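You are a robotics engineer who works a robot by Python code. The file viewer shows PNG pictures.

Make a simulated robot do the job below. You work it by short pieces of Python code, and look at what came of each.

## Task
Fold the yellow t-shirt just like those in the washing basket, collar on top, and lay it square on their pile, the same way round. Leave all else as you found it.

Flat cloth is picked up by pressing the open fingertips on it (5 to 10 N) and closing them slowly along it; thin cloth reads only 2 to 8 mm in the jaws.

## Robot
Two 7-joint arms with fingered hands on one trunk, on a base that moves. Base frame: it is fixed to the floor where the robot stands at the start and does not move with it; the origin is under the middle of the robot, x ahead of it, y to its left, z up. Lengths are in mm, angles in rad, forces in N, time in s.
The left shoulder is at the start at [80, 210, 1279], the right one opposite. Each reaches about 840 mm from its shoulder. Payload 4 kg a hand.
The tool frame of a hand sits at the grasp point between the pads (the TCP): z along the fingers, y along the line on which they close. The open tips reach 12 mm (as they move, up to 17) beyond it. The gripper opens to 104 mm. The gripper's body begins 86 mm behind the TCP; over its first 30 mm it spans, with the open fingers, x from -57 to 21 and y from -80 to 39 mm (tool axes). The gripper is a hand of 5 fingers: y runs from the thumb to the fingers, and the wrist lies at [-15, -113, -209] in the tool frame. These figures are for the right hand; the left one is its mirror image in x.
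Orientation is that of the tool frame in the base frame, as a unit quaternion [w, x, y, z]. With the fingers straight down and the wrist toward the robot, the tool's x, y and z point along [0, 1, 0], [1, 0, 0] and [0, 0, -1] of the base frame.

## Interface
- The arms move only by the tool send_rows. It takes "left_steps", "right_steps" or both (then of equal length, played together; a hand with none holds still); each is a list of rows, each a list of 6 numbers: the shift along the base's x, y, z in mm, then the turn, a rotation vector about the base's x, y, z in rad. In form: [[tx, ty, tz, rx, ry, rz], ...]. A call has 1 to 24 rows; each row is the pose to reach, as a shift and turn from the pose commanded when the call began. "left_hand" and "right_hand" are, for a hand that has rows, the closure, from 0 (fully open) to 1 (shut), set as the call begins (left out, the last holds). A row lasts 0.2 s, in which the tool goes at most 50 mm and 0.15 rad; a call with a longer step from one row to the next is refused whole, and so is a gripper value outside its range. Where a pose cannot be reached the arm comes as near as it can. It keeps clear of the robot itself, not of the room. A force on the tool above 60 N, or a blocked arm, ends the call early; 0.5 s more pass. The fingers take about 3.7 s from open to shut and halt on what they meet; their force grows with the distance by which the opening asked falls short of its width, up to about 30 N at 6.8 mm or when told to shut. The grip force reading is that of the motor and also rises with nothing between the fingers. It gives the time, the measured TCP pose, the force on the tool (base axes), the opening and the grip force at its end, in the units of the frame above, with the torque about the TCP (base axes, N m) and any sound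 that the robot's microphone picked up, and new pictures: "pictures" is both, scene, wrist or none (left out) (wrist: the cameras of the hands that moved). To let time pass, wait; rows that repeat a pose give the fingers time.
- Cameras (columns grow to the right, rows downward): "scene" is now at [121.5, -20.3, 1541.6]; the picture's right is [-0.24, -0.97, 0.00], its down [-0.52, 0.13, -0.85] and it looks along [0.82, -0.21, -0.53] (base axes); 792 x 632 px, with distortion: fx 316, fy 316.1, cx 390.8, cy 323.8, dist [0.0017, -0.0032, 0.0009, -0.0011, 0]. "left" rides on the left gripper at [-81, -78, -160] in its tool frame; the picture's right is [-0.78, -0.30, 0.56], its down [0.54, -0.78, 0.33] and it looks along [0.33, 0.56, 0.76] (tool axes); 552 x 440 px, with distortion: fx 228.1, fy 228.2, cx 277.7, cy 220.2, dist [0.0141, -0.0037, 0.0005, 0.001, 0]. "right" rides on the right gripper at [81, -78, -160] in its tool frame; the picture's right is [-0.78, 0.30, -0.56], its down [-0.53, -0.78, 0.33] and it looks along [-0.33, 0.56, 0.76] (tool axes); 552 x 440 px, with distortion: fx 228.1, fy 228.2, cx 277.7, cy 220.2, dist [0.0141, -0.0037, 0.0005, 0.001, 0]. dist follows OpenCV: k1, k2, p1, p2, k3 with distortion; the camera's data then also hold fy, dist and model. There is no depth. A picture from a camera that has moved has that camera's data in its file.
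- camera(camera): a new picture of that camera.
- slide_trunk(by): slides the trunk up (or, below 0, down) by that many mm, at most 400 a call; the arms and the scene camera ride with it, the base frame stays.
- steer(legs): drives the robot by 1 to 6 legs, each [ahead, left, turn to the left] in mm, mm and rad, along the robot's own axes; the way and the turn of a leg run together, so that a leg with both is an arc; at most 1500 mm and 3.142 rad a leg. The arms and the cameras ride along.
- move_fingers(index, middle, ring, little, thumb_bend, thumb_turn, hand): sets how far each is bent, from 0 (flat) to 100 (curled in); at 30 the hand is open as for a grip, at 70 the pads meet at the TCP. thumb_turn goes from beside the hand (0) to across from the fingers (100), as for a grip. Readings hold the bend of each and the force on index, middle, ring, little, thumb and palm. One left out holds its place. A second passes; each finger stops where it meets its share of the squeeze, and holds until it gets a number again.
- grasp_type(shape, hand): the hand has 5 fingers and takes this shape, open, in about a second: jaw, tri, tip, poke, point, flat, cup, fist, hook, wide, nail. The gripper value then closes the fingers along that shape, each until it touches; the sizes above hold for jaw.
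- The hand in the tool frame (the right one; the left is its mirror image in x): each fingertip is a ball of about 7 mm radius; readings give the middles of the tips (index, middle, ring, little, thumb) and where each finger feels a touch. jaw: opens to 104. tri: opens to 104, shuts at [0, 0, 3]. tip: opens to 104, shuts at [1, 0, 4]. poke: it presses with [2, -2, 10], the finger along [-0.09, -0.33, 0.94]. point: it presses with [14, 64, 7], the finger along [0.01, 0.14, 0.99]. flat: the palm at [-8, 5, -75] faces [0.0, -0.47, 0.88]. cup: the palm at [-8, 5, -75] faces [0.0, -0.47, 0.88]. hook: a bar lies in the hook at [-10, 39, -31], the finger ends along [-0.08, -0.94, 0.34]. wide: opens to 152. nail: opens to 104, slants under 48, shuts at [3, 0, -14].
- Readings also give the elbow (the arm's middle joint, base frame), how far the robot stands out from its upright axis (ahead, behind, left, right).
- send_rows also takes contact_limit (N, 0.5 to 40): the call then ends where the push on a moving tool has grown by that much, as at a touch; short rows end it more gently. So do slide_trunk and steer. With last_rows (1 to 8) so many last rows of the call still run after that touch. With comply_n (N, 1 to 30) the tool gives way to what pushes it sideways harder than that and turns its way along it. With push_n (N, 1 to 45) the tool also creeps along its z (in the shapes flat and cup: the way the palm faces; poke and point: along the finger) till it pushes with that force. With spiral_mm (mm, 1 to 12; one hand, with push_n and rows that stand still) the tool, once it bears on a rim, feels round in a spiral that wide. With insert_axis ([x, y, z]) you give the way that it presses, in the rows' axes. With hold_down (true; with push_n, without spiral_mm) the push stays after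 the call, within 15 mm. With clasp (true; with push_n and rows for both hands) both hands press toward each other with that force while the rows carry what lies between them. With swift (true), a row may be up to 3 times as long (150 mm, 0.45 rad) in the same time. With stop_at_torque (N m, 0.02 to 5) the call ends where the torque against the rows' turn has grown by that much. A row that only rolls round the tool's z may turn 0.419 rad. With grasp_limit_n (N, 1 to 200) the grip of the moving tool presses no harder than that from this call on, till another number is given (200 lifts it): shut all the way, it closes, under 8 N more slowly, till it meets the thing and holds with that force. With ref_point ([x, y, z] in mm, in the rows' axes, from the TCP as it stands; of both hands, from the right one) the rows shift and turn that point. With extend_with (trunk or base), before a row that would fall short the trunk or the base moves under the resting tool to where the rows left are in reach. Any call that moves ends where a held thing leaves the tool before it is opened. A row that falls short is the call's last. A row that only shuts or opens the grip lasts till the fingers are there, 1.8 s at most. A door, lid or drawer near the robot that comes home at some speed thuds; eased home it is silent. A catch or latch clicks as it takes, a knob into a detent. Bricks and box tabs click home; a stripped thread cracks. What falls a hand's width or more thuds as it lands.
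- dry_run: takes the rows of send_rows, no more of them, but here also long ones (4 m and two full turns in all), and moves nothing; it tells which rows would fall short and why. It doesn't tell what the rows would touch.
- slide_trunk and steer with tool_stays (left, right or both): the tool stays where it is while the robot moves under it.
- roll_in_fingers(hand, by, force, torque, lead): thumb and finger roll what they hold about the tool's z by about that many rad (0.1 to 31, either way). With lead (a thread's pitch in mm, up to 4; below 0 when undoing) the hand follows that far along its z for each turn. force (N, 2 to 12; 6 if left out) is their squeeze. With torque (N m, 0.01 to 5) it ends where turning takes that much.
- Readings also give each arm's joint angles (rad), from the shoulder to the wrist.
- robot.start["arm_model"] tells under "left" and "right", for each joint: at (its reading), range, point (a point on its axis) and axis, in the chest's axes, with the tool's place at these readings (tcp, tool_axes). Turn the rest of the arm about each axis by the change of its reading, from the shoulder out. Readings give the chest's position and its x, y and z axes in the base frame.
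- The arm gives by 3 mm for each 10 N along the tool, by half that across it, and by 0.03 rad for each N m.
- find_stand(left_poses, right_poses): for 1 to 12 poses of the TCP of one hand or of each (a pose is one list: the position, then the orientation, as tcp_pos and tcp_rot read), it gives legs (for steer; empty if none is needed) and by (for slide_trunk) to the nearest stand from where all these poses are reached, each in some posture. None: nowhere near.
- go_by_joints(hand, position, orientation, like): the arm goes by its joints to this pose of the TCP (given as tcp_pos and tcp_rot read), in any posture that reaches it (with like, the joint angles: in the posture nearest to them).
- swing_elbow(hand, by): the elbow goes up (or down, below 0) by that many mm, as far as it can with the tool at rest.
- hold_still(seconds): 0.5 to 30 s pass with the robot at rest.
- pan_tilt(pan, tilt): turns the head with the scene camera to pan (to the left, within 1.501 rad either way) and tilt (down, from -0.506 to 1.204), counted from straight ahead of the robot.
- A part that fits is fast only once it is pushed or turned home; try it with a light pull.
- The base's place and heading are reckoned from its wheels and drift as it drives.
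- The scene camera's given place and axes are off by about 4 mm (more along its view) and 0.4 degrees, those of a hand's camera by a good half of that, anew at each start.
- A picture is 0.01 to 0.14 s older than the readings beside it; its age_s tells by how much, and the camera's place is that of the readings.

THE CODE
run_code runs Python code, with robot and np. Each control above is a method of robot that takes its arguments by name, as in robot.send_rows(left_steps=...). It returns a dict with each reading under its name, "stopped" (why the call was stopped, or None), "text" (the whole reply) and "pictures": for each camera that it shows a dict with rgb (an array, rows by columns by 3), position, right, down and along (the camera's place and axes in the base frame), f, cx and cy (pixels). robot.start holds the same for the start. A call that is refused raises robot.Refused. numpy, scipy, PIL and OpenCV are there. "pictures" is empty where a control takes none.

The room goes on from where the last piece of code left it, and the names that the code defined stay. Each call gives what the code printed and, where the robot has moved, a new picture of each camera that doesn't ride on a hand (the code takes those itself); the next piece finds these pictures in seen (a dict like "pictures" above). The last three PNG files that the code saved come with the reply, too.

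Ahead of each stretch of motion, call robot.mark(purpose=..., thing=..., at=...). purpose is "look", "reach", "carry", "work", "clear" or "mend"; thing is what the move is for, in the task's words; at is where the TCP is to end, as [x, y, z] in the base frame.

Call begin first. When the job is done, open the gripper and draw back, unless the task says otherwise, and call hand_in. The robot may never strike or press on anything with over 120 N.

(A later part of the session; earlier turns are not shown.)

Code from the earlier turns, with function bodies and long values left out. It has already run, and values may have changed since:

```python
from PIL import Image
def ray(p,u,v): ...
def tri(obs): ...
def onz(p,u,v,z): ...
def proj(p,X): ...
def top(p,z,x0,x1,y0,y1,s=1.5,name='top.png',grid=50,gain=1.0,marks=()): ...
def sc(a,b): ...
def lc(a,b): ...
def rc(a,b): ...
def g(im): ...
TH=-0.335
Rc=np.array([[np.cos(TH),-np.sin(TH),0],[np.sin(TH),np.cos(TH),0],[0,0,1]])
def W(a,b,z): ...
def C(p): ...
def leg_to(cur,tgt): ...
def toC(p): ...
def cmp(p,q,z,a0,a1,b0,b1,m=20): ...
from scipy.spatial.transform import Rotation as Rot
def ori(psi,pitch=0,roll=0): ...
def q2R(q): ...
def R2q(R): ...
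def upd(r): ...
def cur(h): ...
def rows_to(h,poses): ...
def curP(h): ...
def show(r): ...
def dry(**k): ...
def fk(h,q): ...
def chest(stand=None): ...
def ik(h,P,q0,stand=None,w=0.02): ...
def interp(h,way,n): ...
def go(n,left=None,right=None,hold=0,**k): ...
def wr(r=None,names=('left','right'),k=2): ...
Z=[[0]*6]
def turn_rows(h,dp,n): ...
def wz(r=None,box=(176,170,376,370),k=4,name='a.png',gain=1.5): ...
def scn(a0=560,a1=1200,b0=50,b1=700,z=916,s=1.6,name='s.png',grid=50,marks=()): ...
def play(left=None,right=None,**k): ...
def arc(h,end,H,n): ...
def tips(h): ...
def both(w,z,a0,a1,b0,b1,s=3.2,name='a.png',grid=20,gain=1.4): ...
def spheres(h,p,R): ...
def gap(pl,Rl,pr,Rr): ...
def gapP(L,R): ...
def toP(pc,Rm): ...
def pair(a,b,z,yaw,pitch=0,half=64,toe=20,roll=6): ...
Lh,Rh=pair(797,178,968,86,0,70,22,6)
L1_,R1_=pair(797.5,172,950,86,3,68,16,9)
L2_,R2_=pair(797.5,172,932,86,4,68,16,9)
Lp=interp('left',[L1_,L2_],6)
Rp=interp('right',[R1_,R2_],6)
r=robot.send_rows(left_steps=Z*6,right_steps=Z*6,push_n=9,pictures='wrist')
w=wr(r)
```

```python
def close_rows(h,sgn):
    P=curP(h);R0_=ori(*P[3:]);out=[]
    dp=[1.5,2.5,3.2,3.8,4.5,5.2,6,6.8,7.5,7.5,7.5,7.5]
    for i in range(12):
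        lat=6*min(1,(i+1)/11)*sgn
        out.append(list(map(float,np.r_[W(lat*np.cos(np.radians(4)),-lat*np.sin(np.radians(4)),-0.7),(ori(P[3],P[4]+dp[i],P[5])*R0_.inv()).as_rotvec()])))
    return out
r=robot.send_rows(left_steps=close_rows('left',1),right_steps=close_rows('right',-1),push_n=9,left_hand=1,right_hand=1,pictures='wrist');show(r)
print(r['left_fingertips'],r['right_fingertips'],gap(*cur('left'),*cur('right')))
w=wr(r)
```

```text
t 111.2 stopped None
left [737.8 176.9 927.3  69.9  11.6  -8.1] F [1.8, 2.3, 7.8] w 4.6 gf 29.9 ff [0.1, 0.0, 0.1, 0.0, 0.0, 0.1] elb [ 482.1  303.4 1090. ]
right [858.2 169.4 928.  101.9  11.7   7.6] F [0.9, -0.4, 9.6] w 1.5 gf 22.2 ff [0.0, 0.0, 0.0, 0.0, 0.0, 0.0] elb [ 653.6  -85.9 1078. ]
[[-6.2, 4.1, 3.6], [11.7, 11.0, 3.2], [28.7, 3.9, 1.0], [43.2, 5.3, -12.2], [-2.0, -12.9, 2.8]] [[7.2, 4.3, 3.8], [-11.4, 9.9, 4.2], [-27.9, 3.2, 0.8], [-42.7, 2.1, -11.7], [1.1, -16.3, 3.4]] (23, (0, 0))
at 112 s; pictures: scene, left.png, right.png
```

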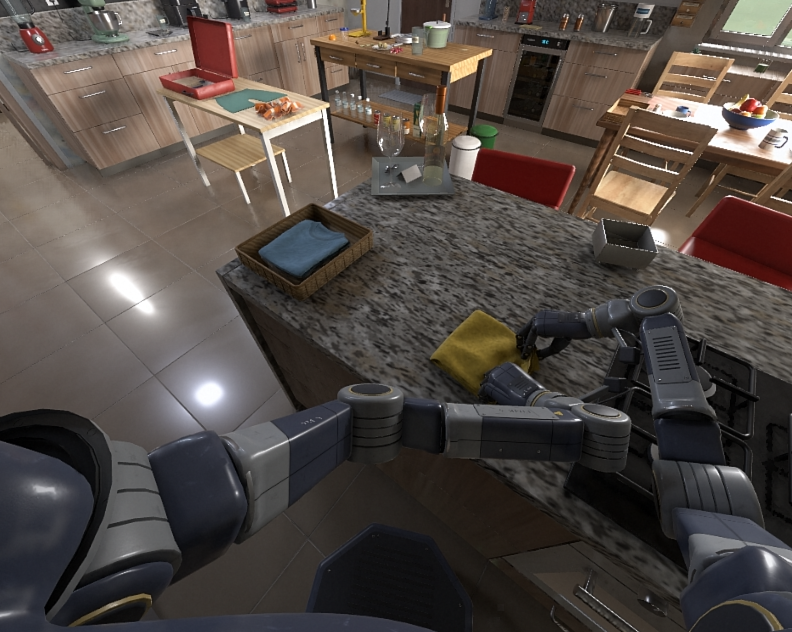

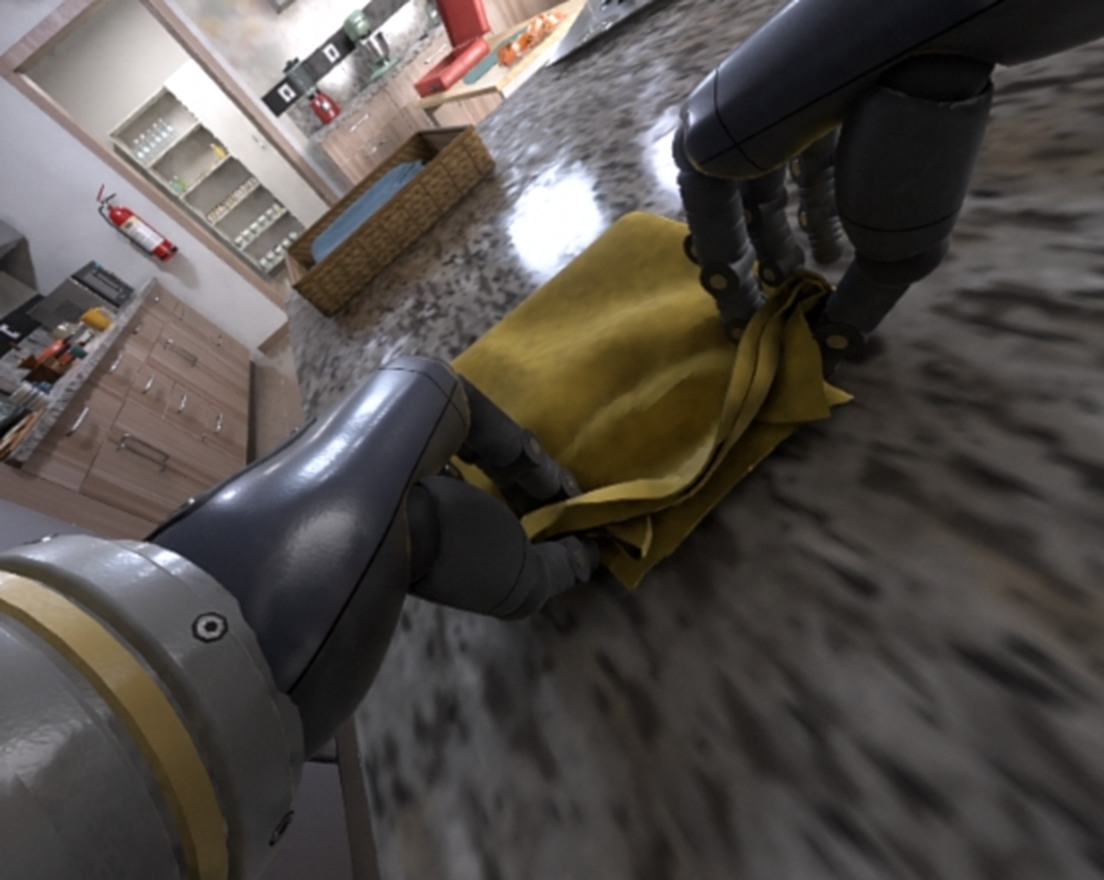

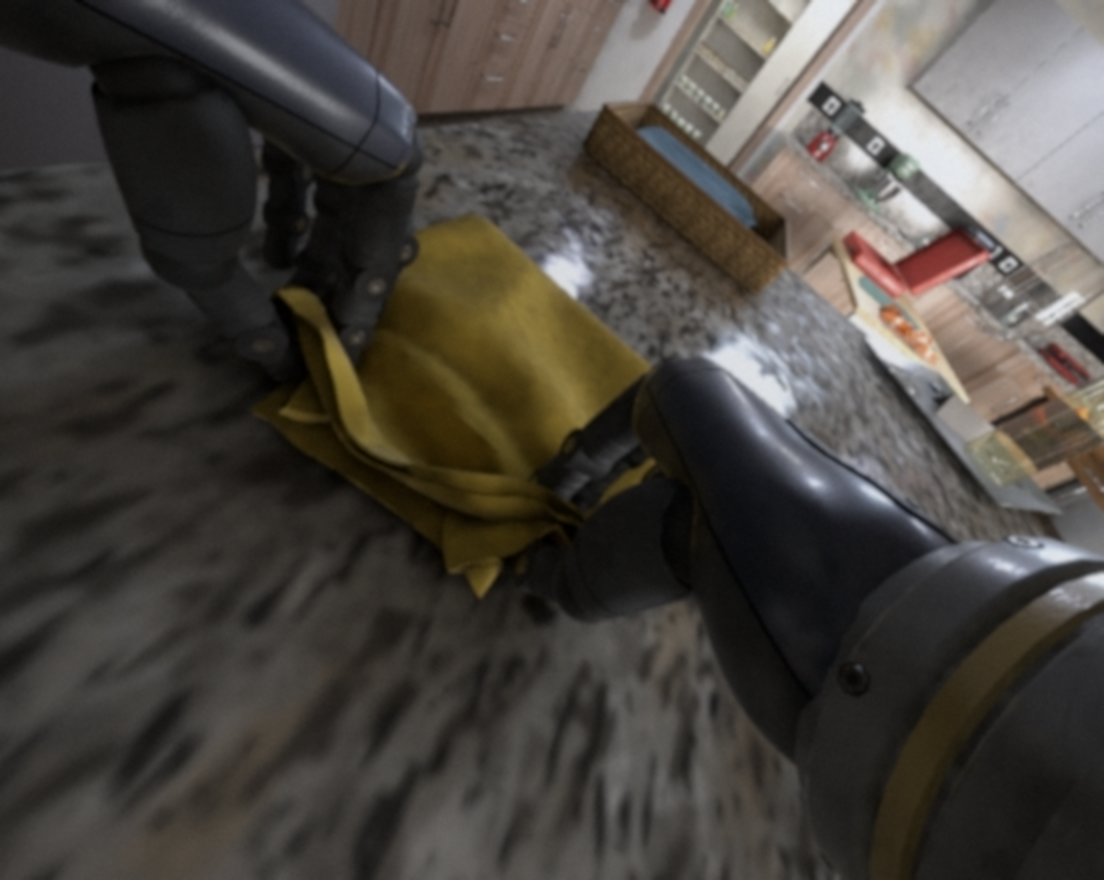

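```python
def grab_frame():
    (pl,Rl),(pr,Rr)=cur('left'),cur('right');pl,pr=Rc.T@pl,Rc.T@pr;m=(pl+pr)/2;d=pl-pr
    yaw=np.degrees(np.arctan2(d[1],d[0]))-90;G=Rot.from_euler('z',np.radians(yaw));Z_=Rot.from_euler('z',-TH)
    return m,yaw,[(G.inv().apply(p-m),G.inv()*Z_*R) for p,R in((pl,Rl),(pr,Rr))]
M0,Y0,REL=grab_frame();print(M0,Y0)
def held(a,b,z,yaw,pitch=0,spread=0):
    G=Rot.from_euler('z',np.radians(yaw))*Rot.from_euler('y',-np.radians(pitch))
    return [toP(np.array([a,b,z])+G.apply(p+np.array([0,s*spread,0])),G*R) for (p,R),s in zip(REL,(1,-1))]
def hpath(way,n):
    pts=np.array([np.r_[x,np.zeros(6-len(x))] for x in way],float);d=np.r_[0,np.cumsum([max(np.linalg.norm(x[:3]),np.linalg.norm(x[3:5])*5.8,1e-3) for x in np.diff(pts,axis=0)])]
    s=np.linspace(0,1,n+1)[1:];s=.5*s+.5*(3*s**2-2*s**3)
    H=[held(*[np.interp(t*d[-1],d,pts[:,k]) for k in range(6)]) for t in s]
    return [h[0] for h in H],[h[1] for h in H]
robot.mark(purpose='carry',thing='folded yellow t-shirt to the pile in the washing basket',at=W(865,770,990).tolist())
Lp,Rp=hpath([(*M0,Y0,0),(M0[0],M0[1]+3,950,Y0,0),(M0[0]+1,M0[1]+15,985,Y0,3)],7)
r=play(Lp,Rp,pictures='wrist');print(r['left_fingertips'],r['right_fingertips'])
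w=wr(r)
```

```text
[797.99060891 173.12889153 927.65      ] 86.43181275091052
t 113.9 stopped None
left [738.8 191.3 979.6  69.5  14.1  -6.9] F [0.3, 0.0, 0.4] w 0.0 gf 29.5 ff [0.0, 0.0, 0.0, 0.1, 0.0, 0.0] elb [ 466.5  287.2 1076. ]
right [859.8 183.1 980.7 102.3  14.2   7.3] F [-0.1, -0.9, 0.6] w 0.0 gf 30.3 ff [0.0, 0.0, 0.1, 0.0, 0.0, 0.1] elb [ 662.4  -83.9 1088. ]
[[-5.8, 4.9, 5.0], [12.2, 6.3, 2.3], [25.5, -1.6, -2.3], [41.9, 2.1, -11.4], [0.0, -10.5, 3.7]] [[7.0, 3.6, 5.2], [-11.4, 5.4, 2.7], [-28.1, 1.6, 0.3], [-42.9, 0.7, -12.1], [2.2, -12.5, 3.3]]
at 114 s; pictures: scene, left.png, right.png
```

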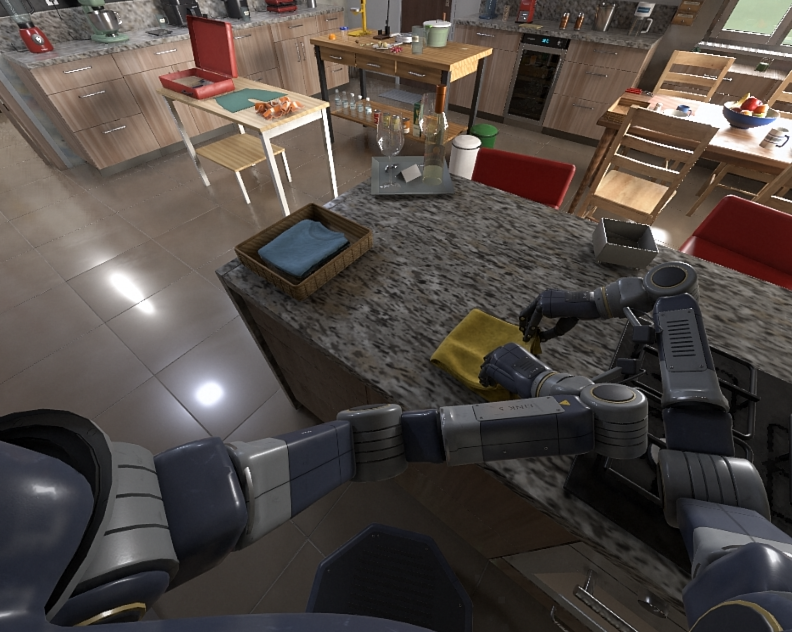

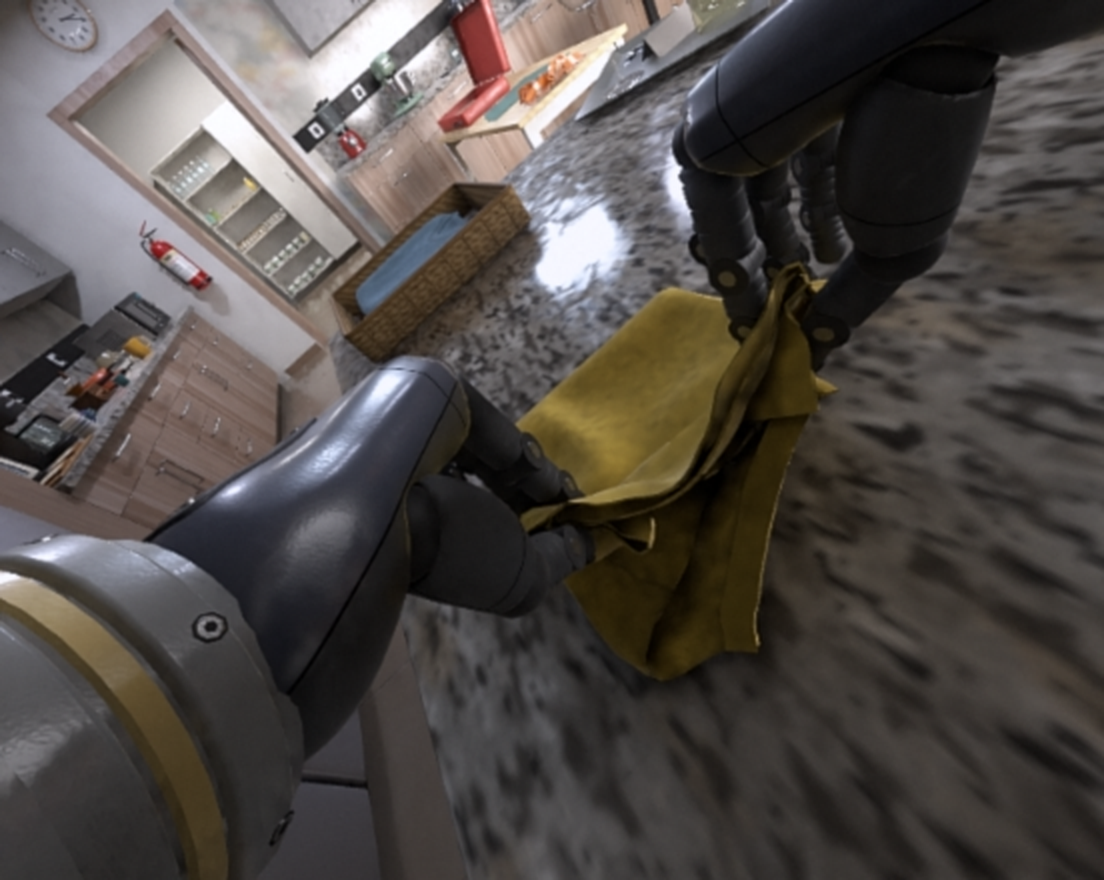

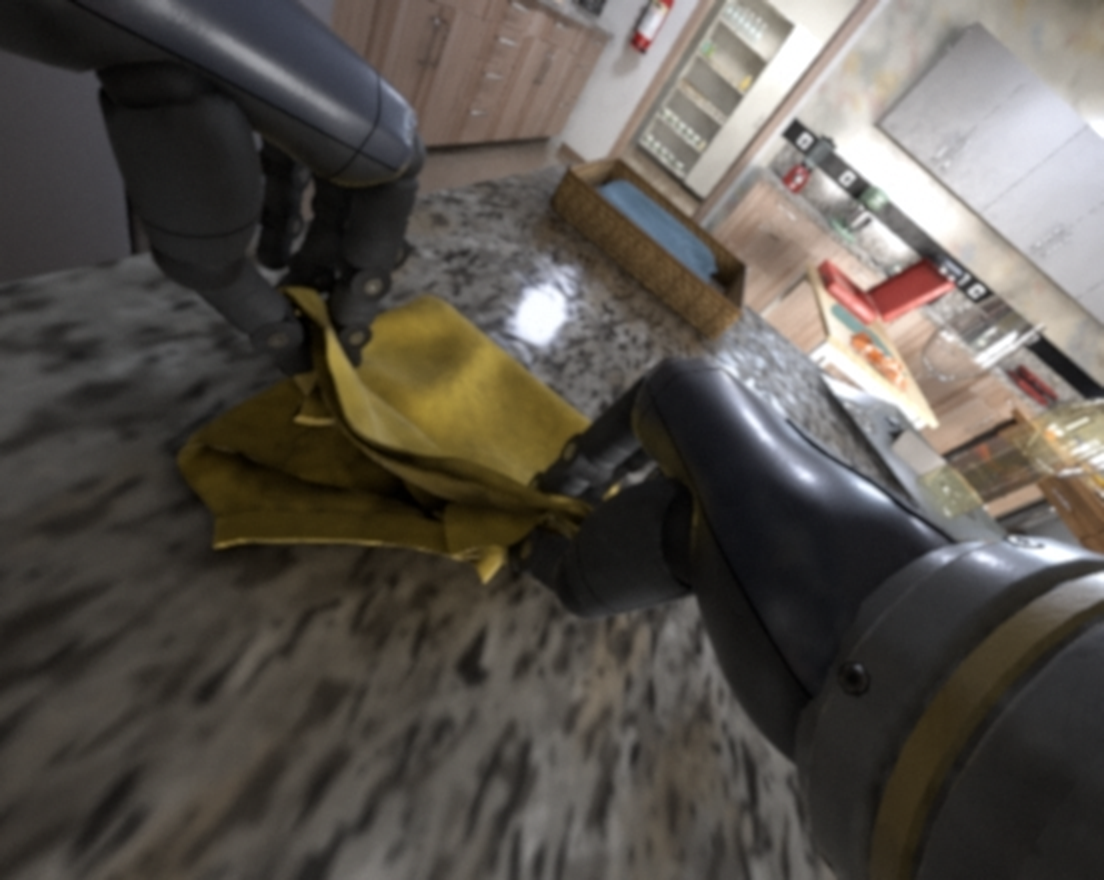

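```python
robot.mark(purpose='mend',thing='near shoulder of the folded yellow t-shirt',at=W(735,185,927).tolist())
Lp,Rp=hpath([(M0[0]+1,M0[1]+15,980,Y0,3),(M0[0],M0[1]+1,950,Y0,0),(M0[0],M0[1]-2,932,Y0,0)],6)
r=play(Lp,Rp)
P=curP('left')
Lp=interp('left',[(P[0]-2,P[1]-4,938,P[3],10,-8),(P[0]-6,P[1]-8,948,P[3],8,-8),(P[0]-8,P[1]-8,958,P[3],7,-8)],12)
r=play(Lp,None,left_hand=.3,pictures='wrist')
w=wr(r);both(w,920,670,940,90,370,s=2.8,gain=1.7);print(tips('left'))
```

```text
t 116.3 stopped None
left [736.9 174.6 932.   70.1  11.6  -8.3] F [-1.3, 0.9, 0.3] w 0.0 gf 30.1 ff [0.1, 0.1, 0.1, 0.0, 0.0, 0.0] elb [ 454.2  279.9 1066. ]
right [857.7 167.1 932.9 101.9  11.7   7.3] F [0.0, -0.2, 4.2] w 0.0 gf 30.4 ff [0.0, 0.0, 0.0, 0.0, 0.0, 0.0] elb [ 650.3  -86.  1075. ]
t 119.0 stopped None
left [728.9 167.  957.4  70.    7.1  -8.1] F [0.1, 0.7, -1.1] w 73.0 gf 0.1 ff [0.1, 0.1, 0.1, 0.0, 0.0, 0.0] elb [ 457.1  280.9 1068. ]
right [857.8 167.  932.6 101.9  11.7   7.3] F [-0.2, -0.1, 4.2] w 0.0 gf 30.4 ff [0.0, 0.0, 0.0, 0.0, 0.0, 0.0] elb [ 650.3  -86.  1075. ]
[[749.4 205.  959.8]
 [734.4 212.3 957.7]
 [719.5 217.5 957.1]
 [702.8 223.1 971. ]
 [714.8 125.8 948.3]]
at 119 s; pictures: scene, left.png, right.png, a.png
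```

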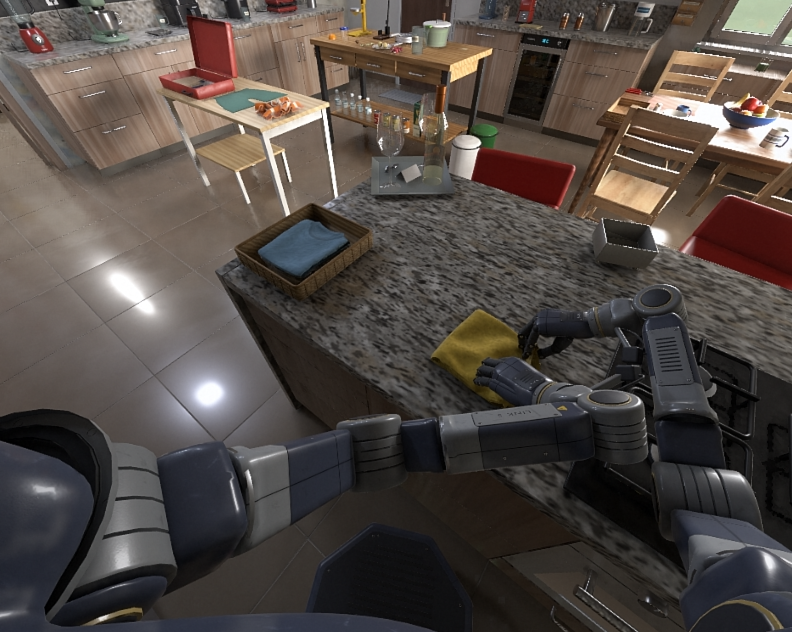

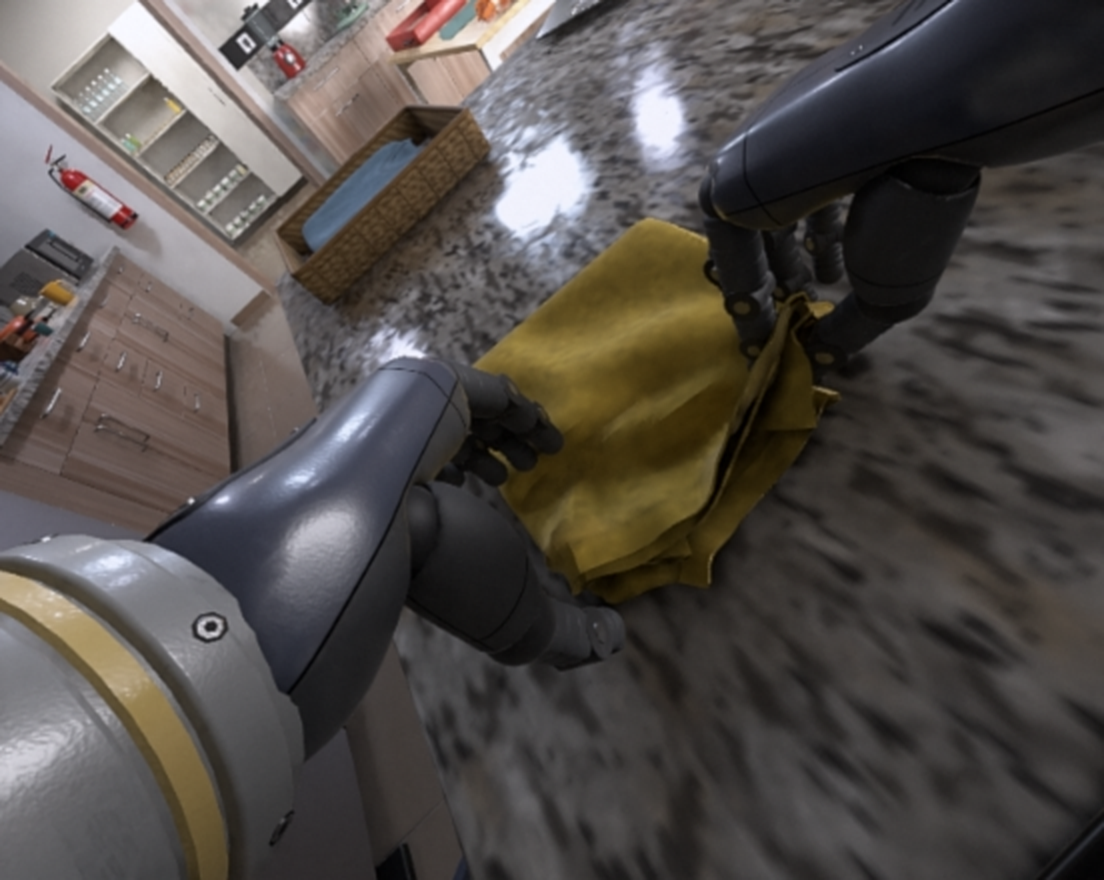

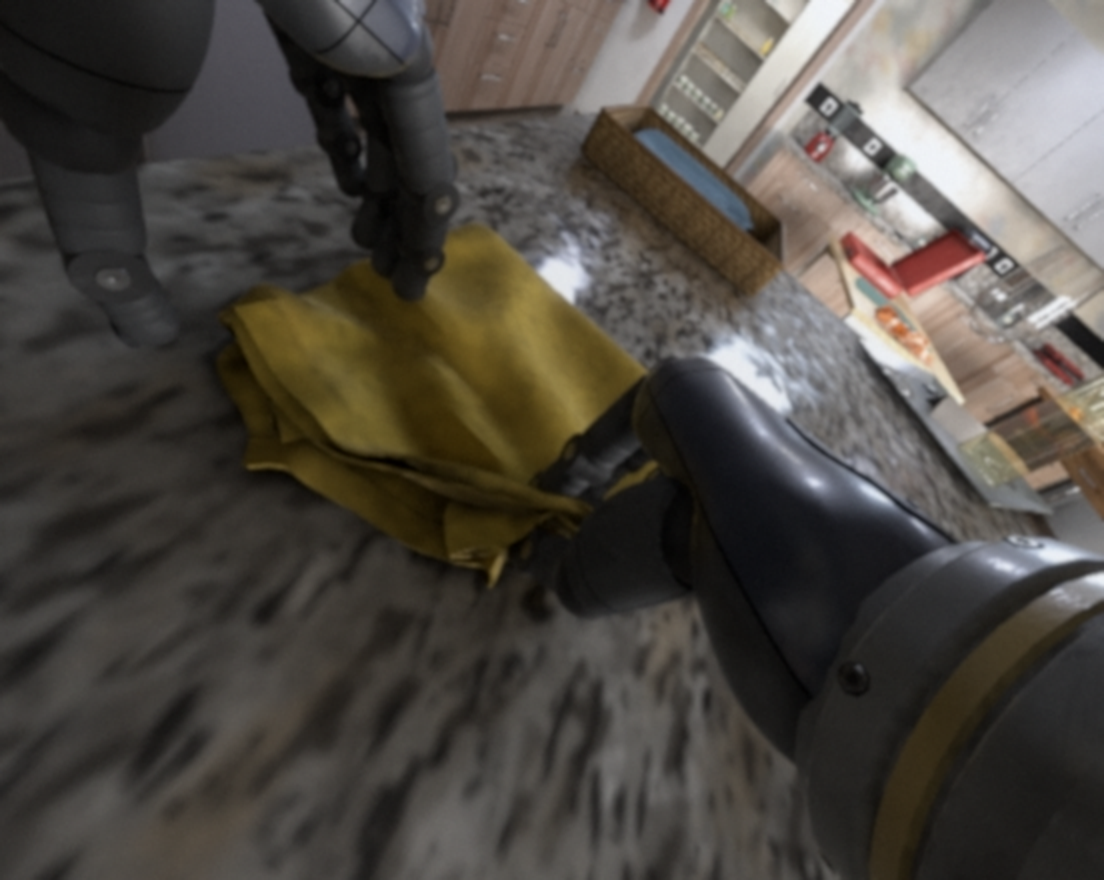

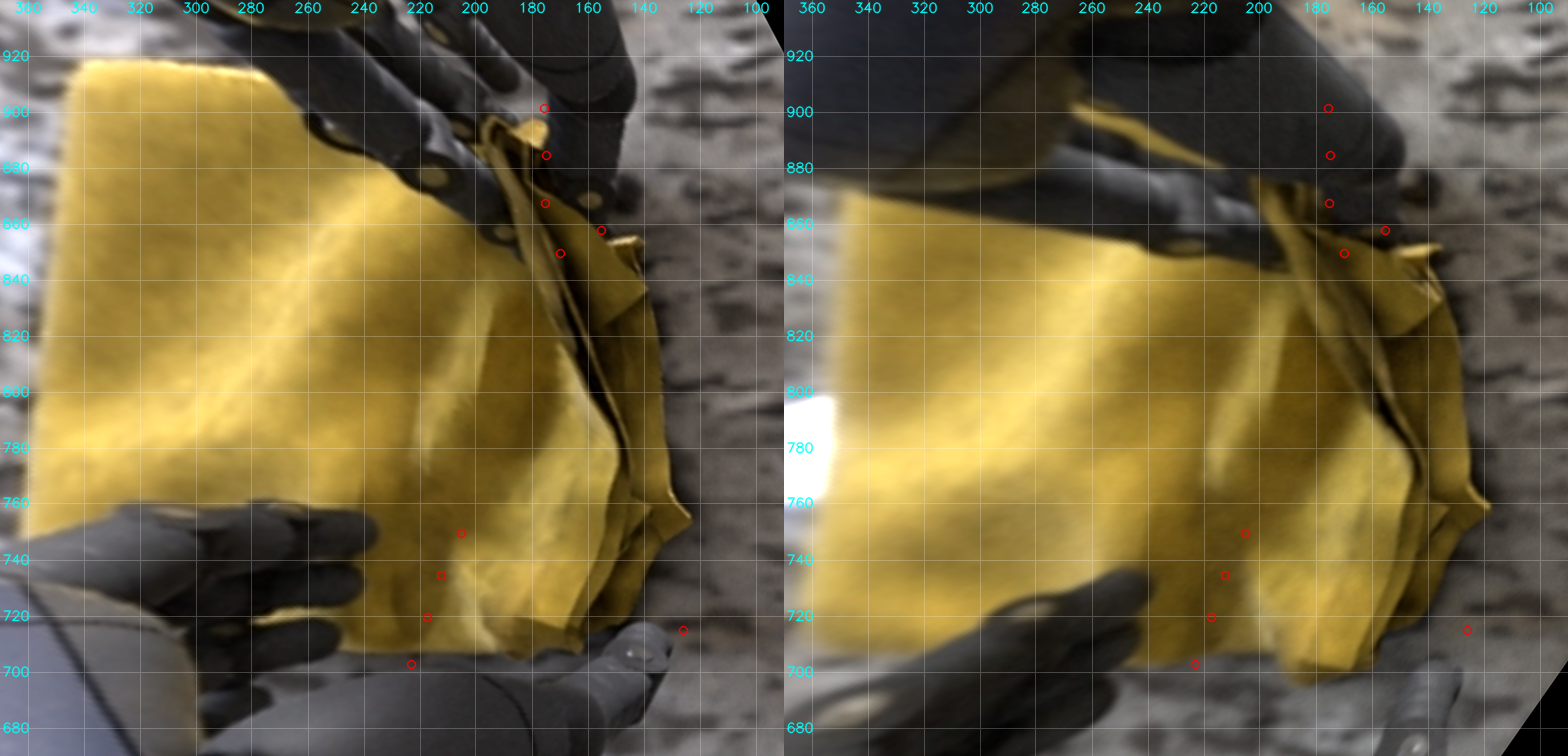

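```python
PR=curP('right');Rt=(PR[0],PR[1],934.5,PR[3],PR[4],11.5)
Lt=(738,156,931,77,6.5,-9)
print(gapP(Lt,Rt),gapP((744,183,927,77,16,-9),Rt))
Lp=interp('left',[(737,157,950,76,6.5,-9),Lt],6);Rp=interp('right',[Rt],6)
r=play(Lp,Rp)
r=robot.send_rows(left_steps=Z*6,push_n=10,pictures='wrist');show(r);print(tips('left'))
w=wr(r)
```

```text
(19, (0, 0)) (21, (0, 0))
t 120.6 stopped None
left [738.4 155.9 930.4  77.    6.4  -8.8] F [-0.2, -1.1, 0.1] w 73.0 gf 0.1 ff [0.1, 0.1, 0.1, 0.1, 0.0, 0.1] elb [ 462.1  257.2 1081. ]
right [857.6 166.9 934.4 102.   11.6  11.6] F [0.9, 0.8, 1.4] w 0.0 gf 30.1 ff [0.0, 0.0, 0.1, 0.0, 0.0, 0.0] elb [ 662.6  -78.5 1086. ]
t 122.3 stopped None
left [740.1 156.1 926.1  76.9   6.   -9. ] F [-1.4, 0.1, 9.6] w 71.8 gf 0.0 ff [0.0, 0.0, 0.1, 0.0, 6.5, 0.0] elb [ 460.8  257.8 1080. ]
right [857.5 167.  934.5 102.   11.6  11.6] F [0.5, -0.1, 1.6] w 0.0 gf 30.3 ff [0.1, 0.0, 0.0, 0.0, 0.0, 0.0] elb [ 662.6  -78.5 1087. ]
[[756.  196.3 927.7]
 [739.6 201.9 924.6]
 [723.3 205.5 927.2]
 [707.4 209.  938.1]
 [729.8 113.1 918.7]]
at 122 s; pictures: scene, left.png, right.png
```

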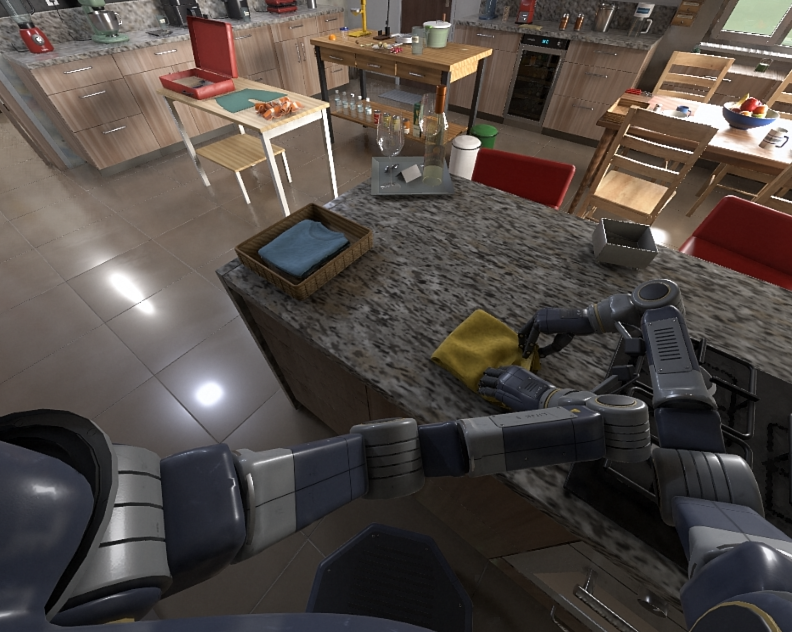

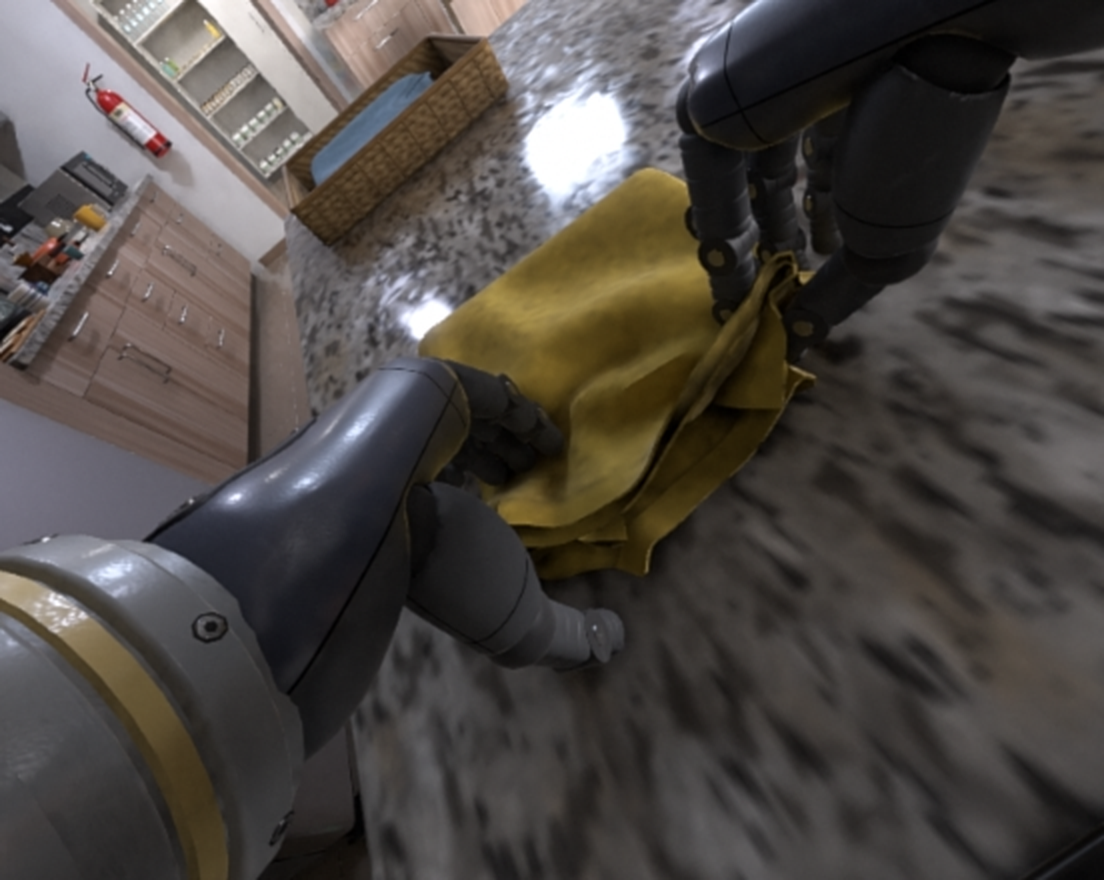

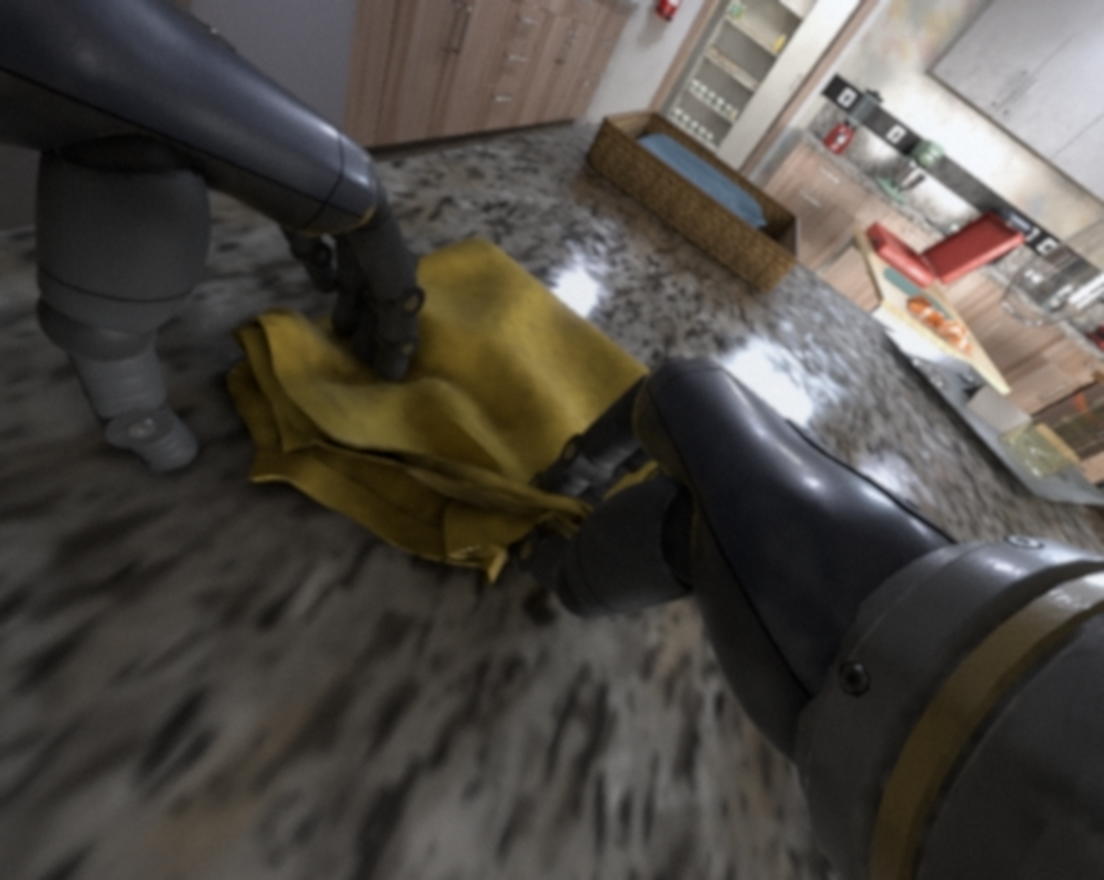

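```python
P=curP('left');R0_=ori(*P[3:]);rows=[]
for i in range(17):
    span=max(86-5.2*(i+1),18);pt=min(np.degrees(np.arcsin(min(1,8.8/span))),15)
    dz=-(4.4-span/2*np.sin(np.radians(pt)))*0.6
    s=2.0*min(i+1,13)
    rows.append(list(map(float,np.r_[W(s*np.cos(np.radians(82)),s*np.sin(np.radians(82)),dz),(ori(P[3],pt,P[5])*R0_.inv()).as_rotvec()])))
r=robot.send_rows(left_steps=rows,push_n=10,left_hand=1,pictures='wrist');show(r)
print(r['left_fingertips'],tips('left'),gap(*cur('left'),*cur('right')))
w=wr(r)
```

```text
t 126.3 stopped None
left [743.4 180.7 928.2  77.1  15.4  -9. ] F [0.1, -2.6, 10.4] w 0.0 gf 29.8 ff [0.1, 0.0, 0.0, 0.0, 0.1, 0.0] elb [ 461.5  259.1 1080. ]
right [857.3 167.1 934.6 102.   11.6  11.6] F [0.4, -0.4, 1.6] w 0.0 gf 30.0 ff [0.0, 0.0, 0.1, 0.0, 0.0, 0.1] elb [ 662.6  -78.5 1087. ]
[[-7.8, 0.2, 3.8], [8.8, 1.1, 3.1], [26.1, -2.8, -1.3], [42.9, 1.4, -11.7], [-2.1, -17.3, 2.6]] [[751.7 179.7 925.8]
 [735.9 184.7 924.2]
 [717.7 184.5 924.7]
 [700.4 190.6 933.2]
 [742.3 164.4 921.4]] (20, (0, 0))
at 127 s; pictures: scene, left.png, right.png
```

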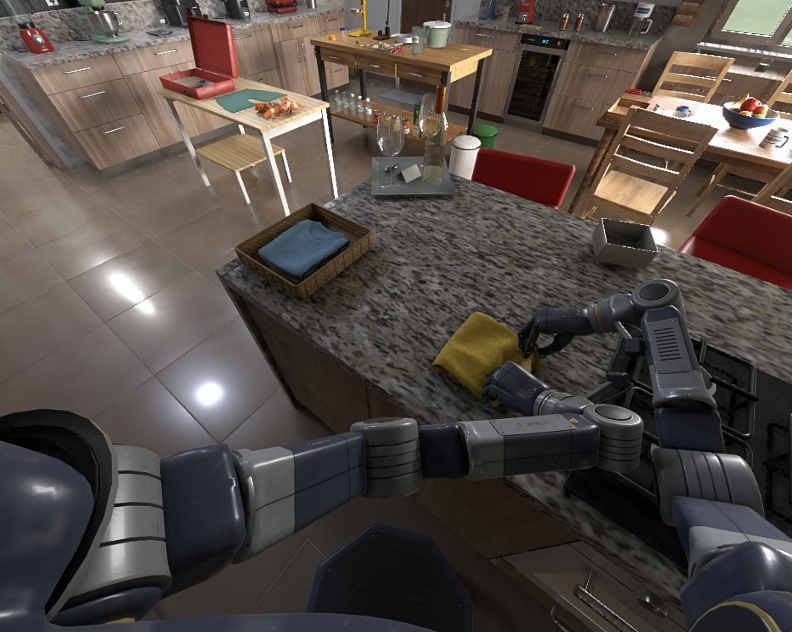

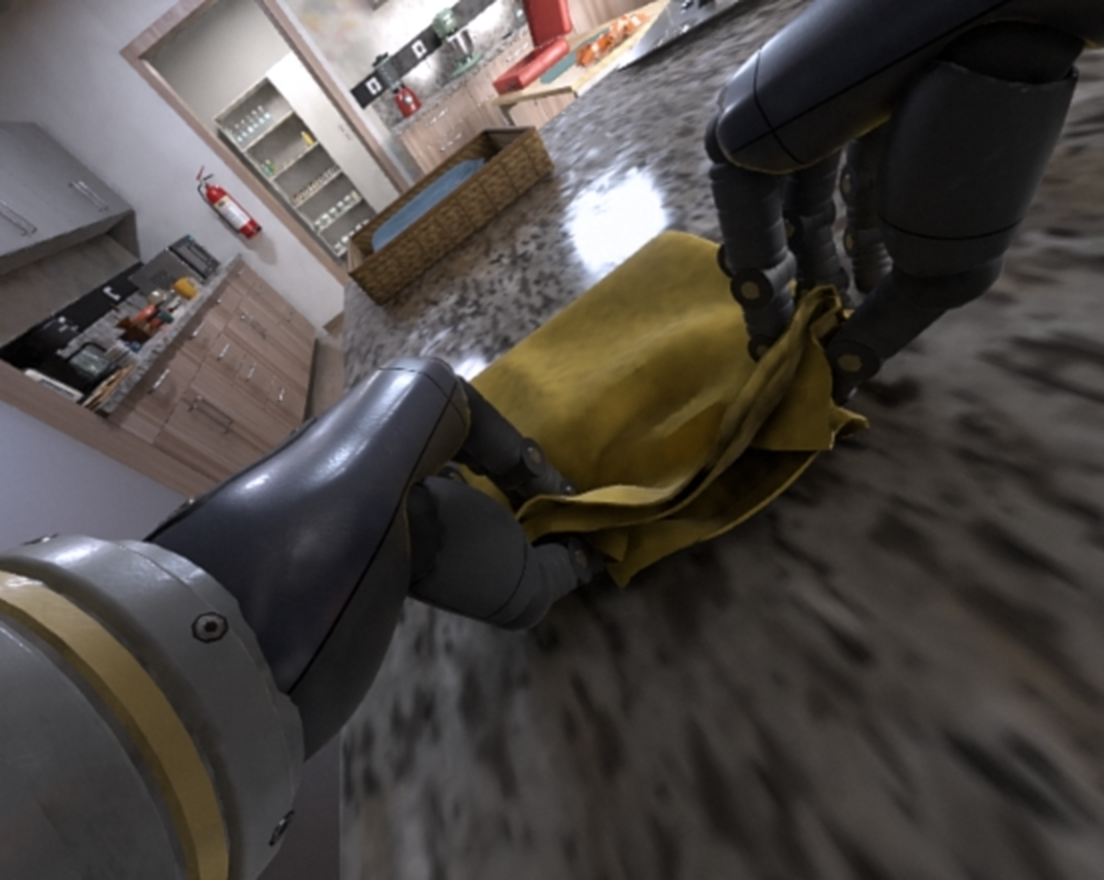

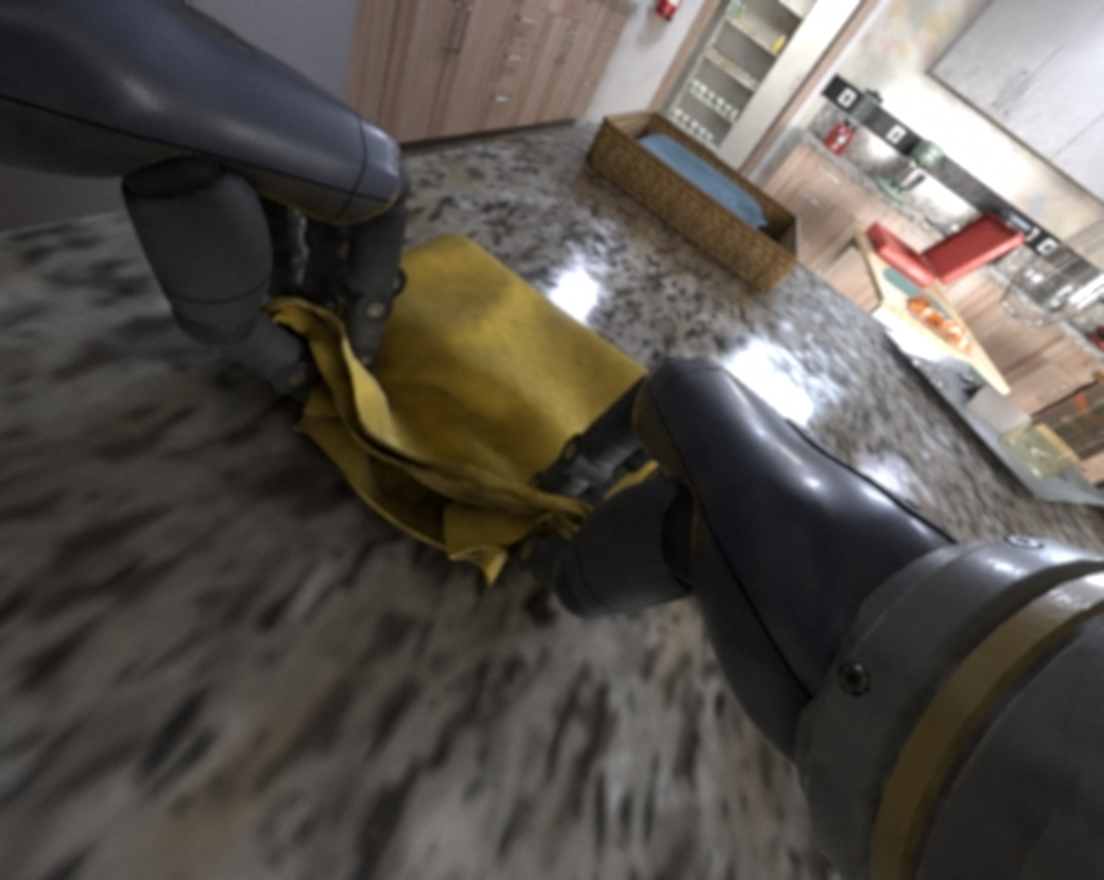

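```python
M0,Y0,REL=grab_frame();print(M0,Y0,REL[0][0],REL[1][0])
REL=[(np.array([p[0],p[1],0.]),R) for p,R in REL]
robot.mark(purpose='carry',thing='folded yellow t-shirt to the pile in the washing basket',at=W(865,770,990).tolist())
Lp,Rp=hpath([(M0[0],M0[1],934,Y0,0),(M0[0],M0[1]+4,958,Y0,0),(M0[0]+1,M0[1]+20,998,Y0,4)],7)
r=play(Lp,Rp,pictures='wrist');print(r['left_fingertips'],r['right_fingertips'])
w=wr(r)
```

```text
[800.38451161 173.85637343 931.4       ] 83.18745567448977 [-0.         57.35786781 -3.2       ] [ -0.         -57.35786781   3.2       ]
t 128.9 stopped None
left [743.8 201.9 993.4  77.   19.2  -8.5] F [0.3, -0.9, 0.5] w 0.0 gf 30.5 ff [0.1, 0.1, 0.0, 0.0, 0.1, 0.0] elb [ 453.7  251.1 1075. ]
right [859.2 187.4 997.6 102.3  15.8  10.4] F [-0.4, -0.9, -0.3] w 0.0 gf 29.9 ff [0.0, 0.0, 0.0, 0.1, 0.0, 0.1] elb [ 672.5  -79.3 1099. ]
[[-7.0, 1.4, 3.1], [9.8, 1.2, 4.2], [25.7, -4.7, -2.3], [42.9, 1.4, -11.7], [-2.3, -15.3, 3.4]] [[7.0, 3.6, 5.2], [-11.4, 5.8, 4.4], [-28.1, 1.6, 0.3], [-42.9, 0.7, -12.1], [2.2, -12.5, 3.3]]
at 129 s; pictures: scene, left.png, right.png
```

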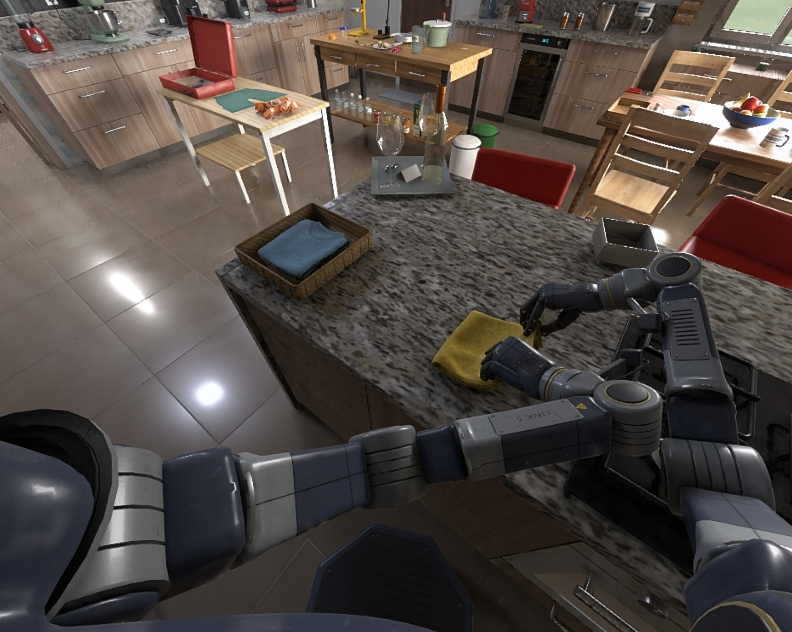

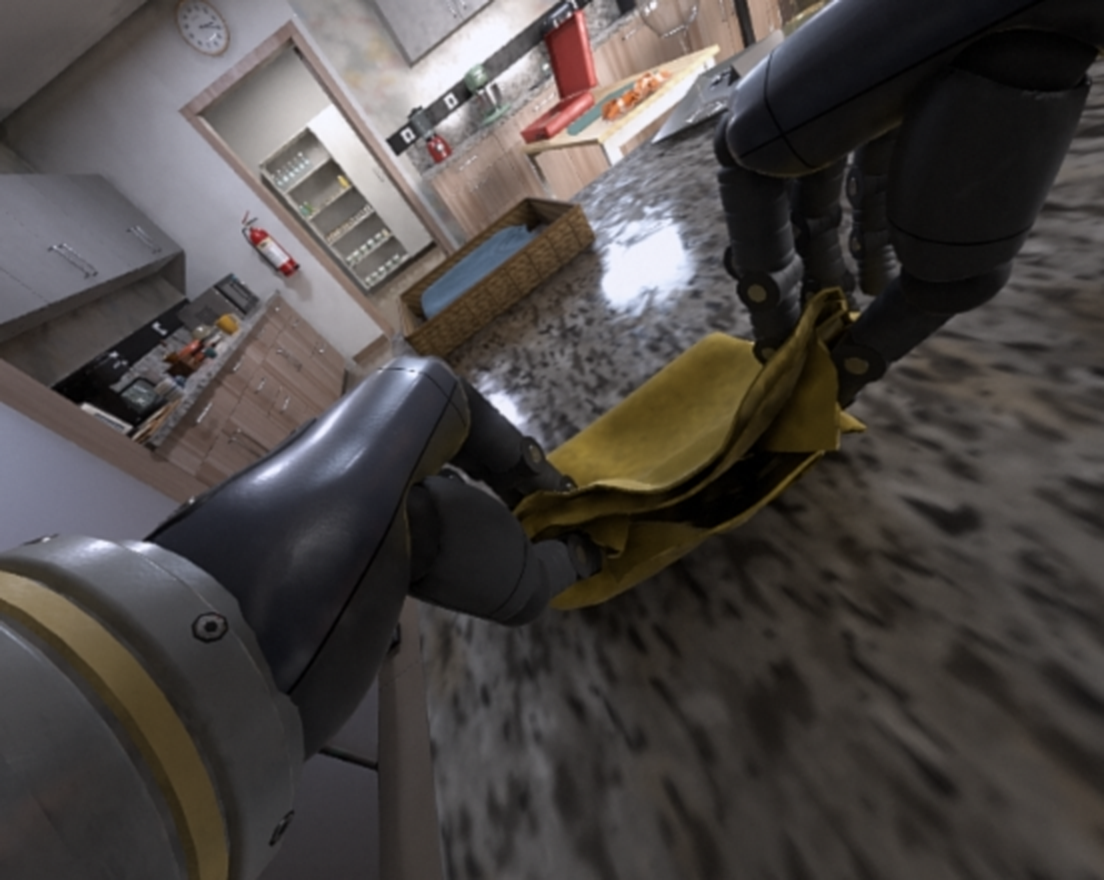

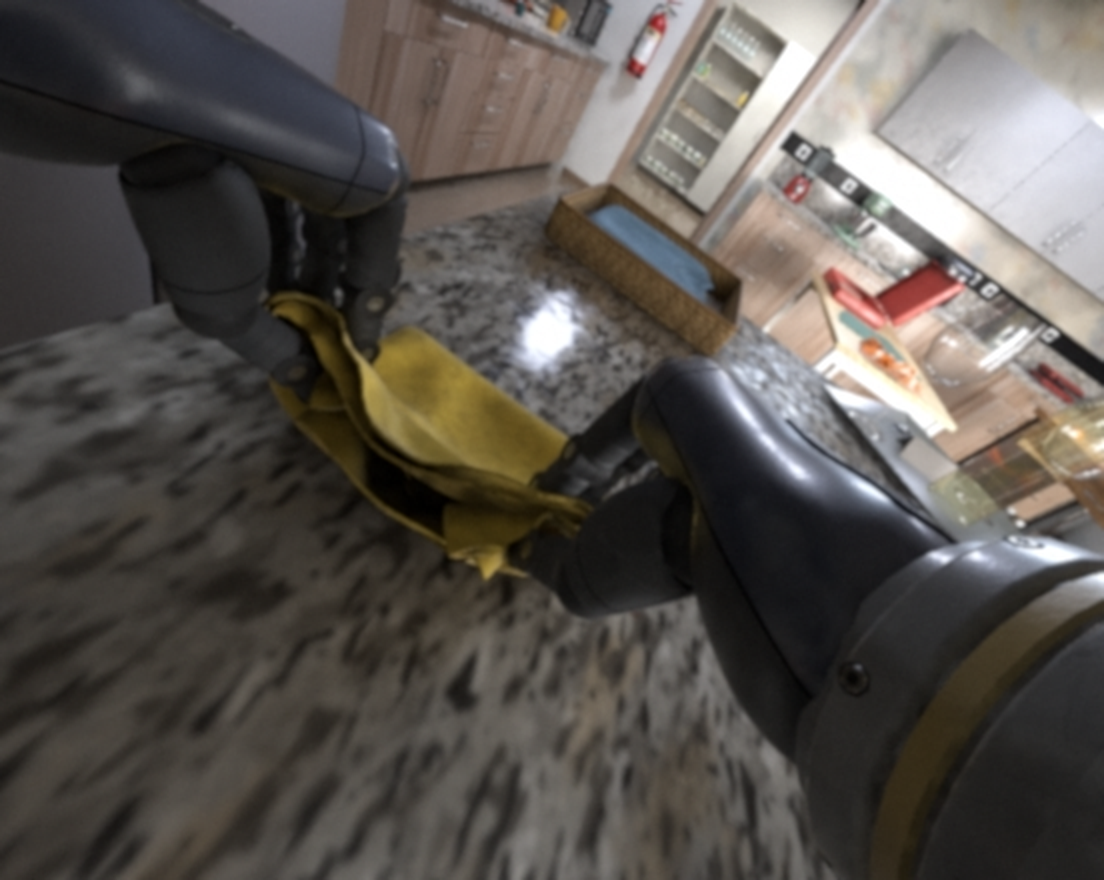

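```python
ims=[]
for c,box in(('left',(240,130,450,330)),('right',(100,130,310,330))):
    p=robot.camera(camera=c)['pictures'][c];w[c]=toC(p)
    a=(255*(p['rgb']/255.)**.55).astype(np.uint8)
    im=Image.fromarray(a).crop(box);ims.append(np.array(im.resize((im.width*4,im.height*4),Image.BICUBIC)))
Image.fromarray(np.hstack(ims)).save('a.png')
p=robot.camera(camera='scene')['pictures']['scene']
Image.fromarray((255*(p['rgb']/255.)**.6).astype(np.uint8)).crop((410,270,590,420)).resize((1080,900),Image.BICUBIC).save('b.png')
```

```text
at 129 s; pictures: a.png, b.png
```

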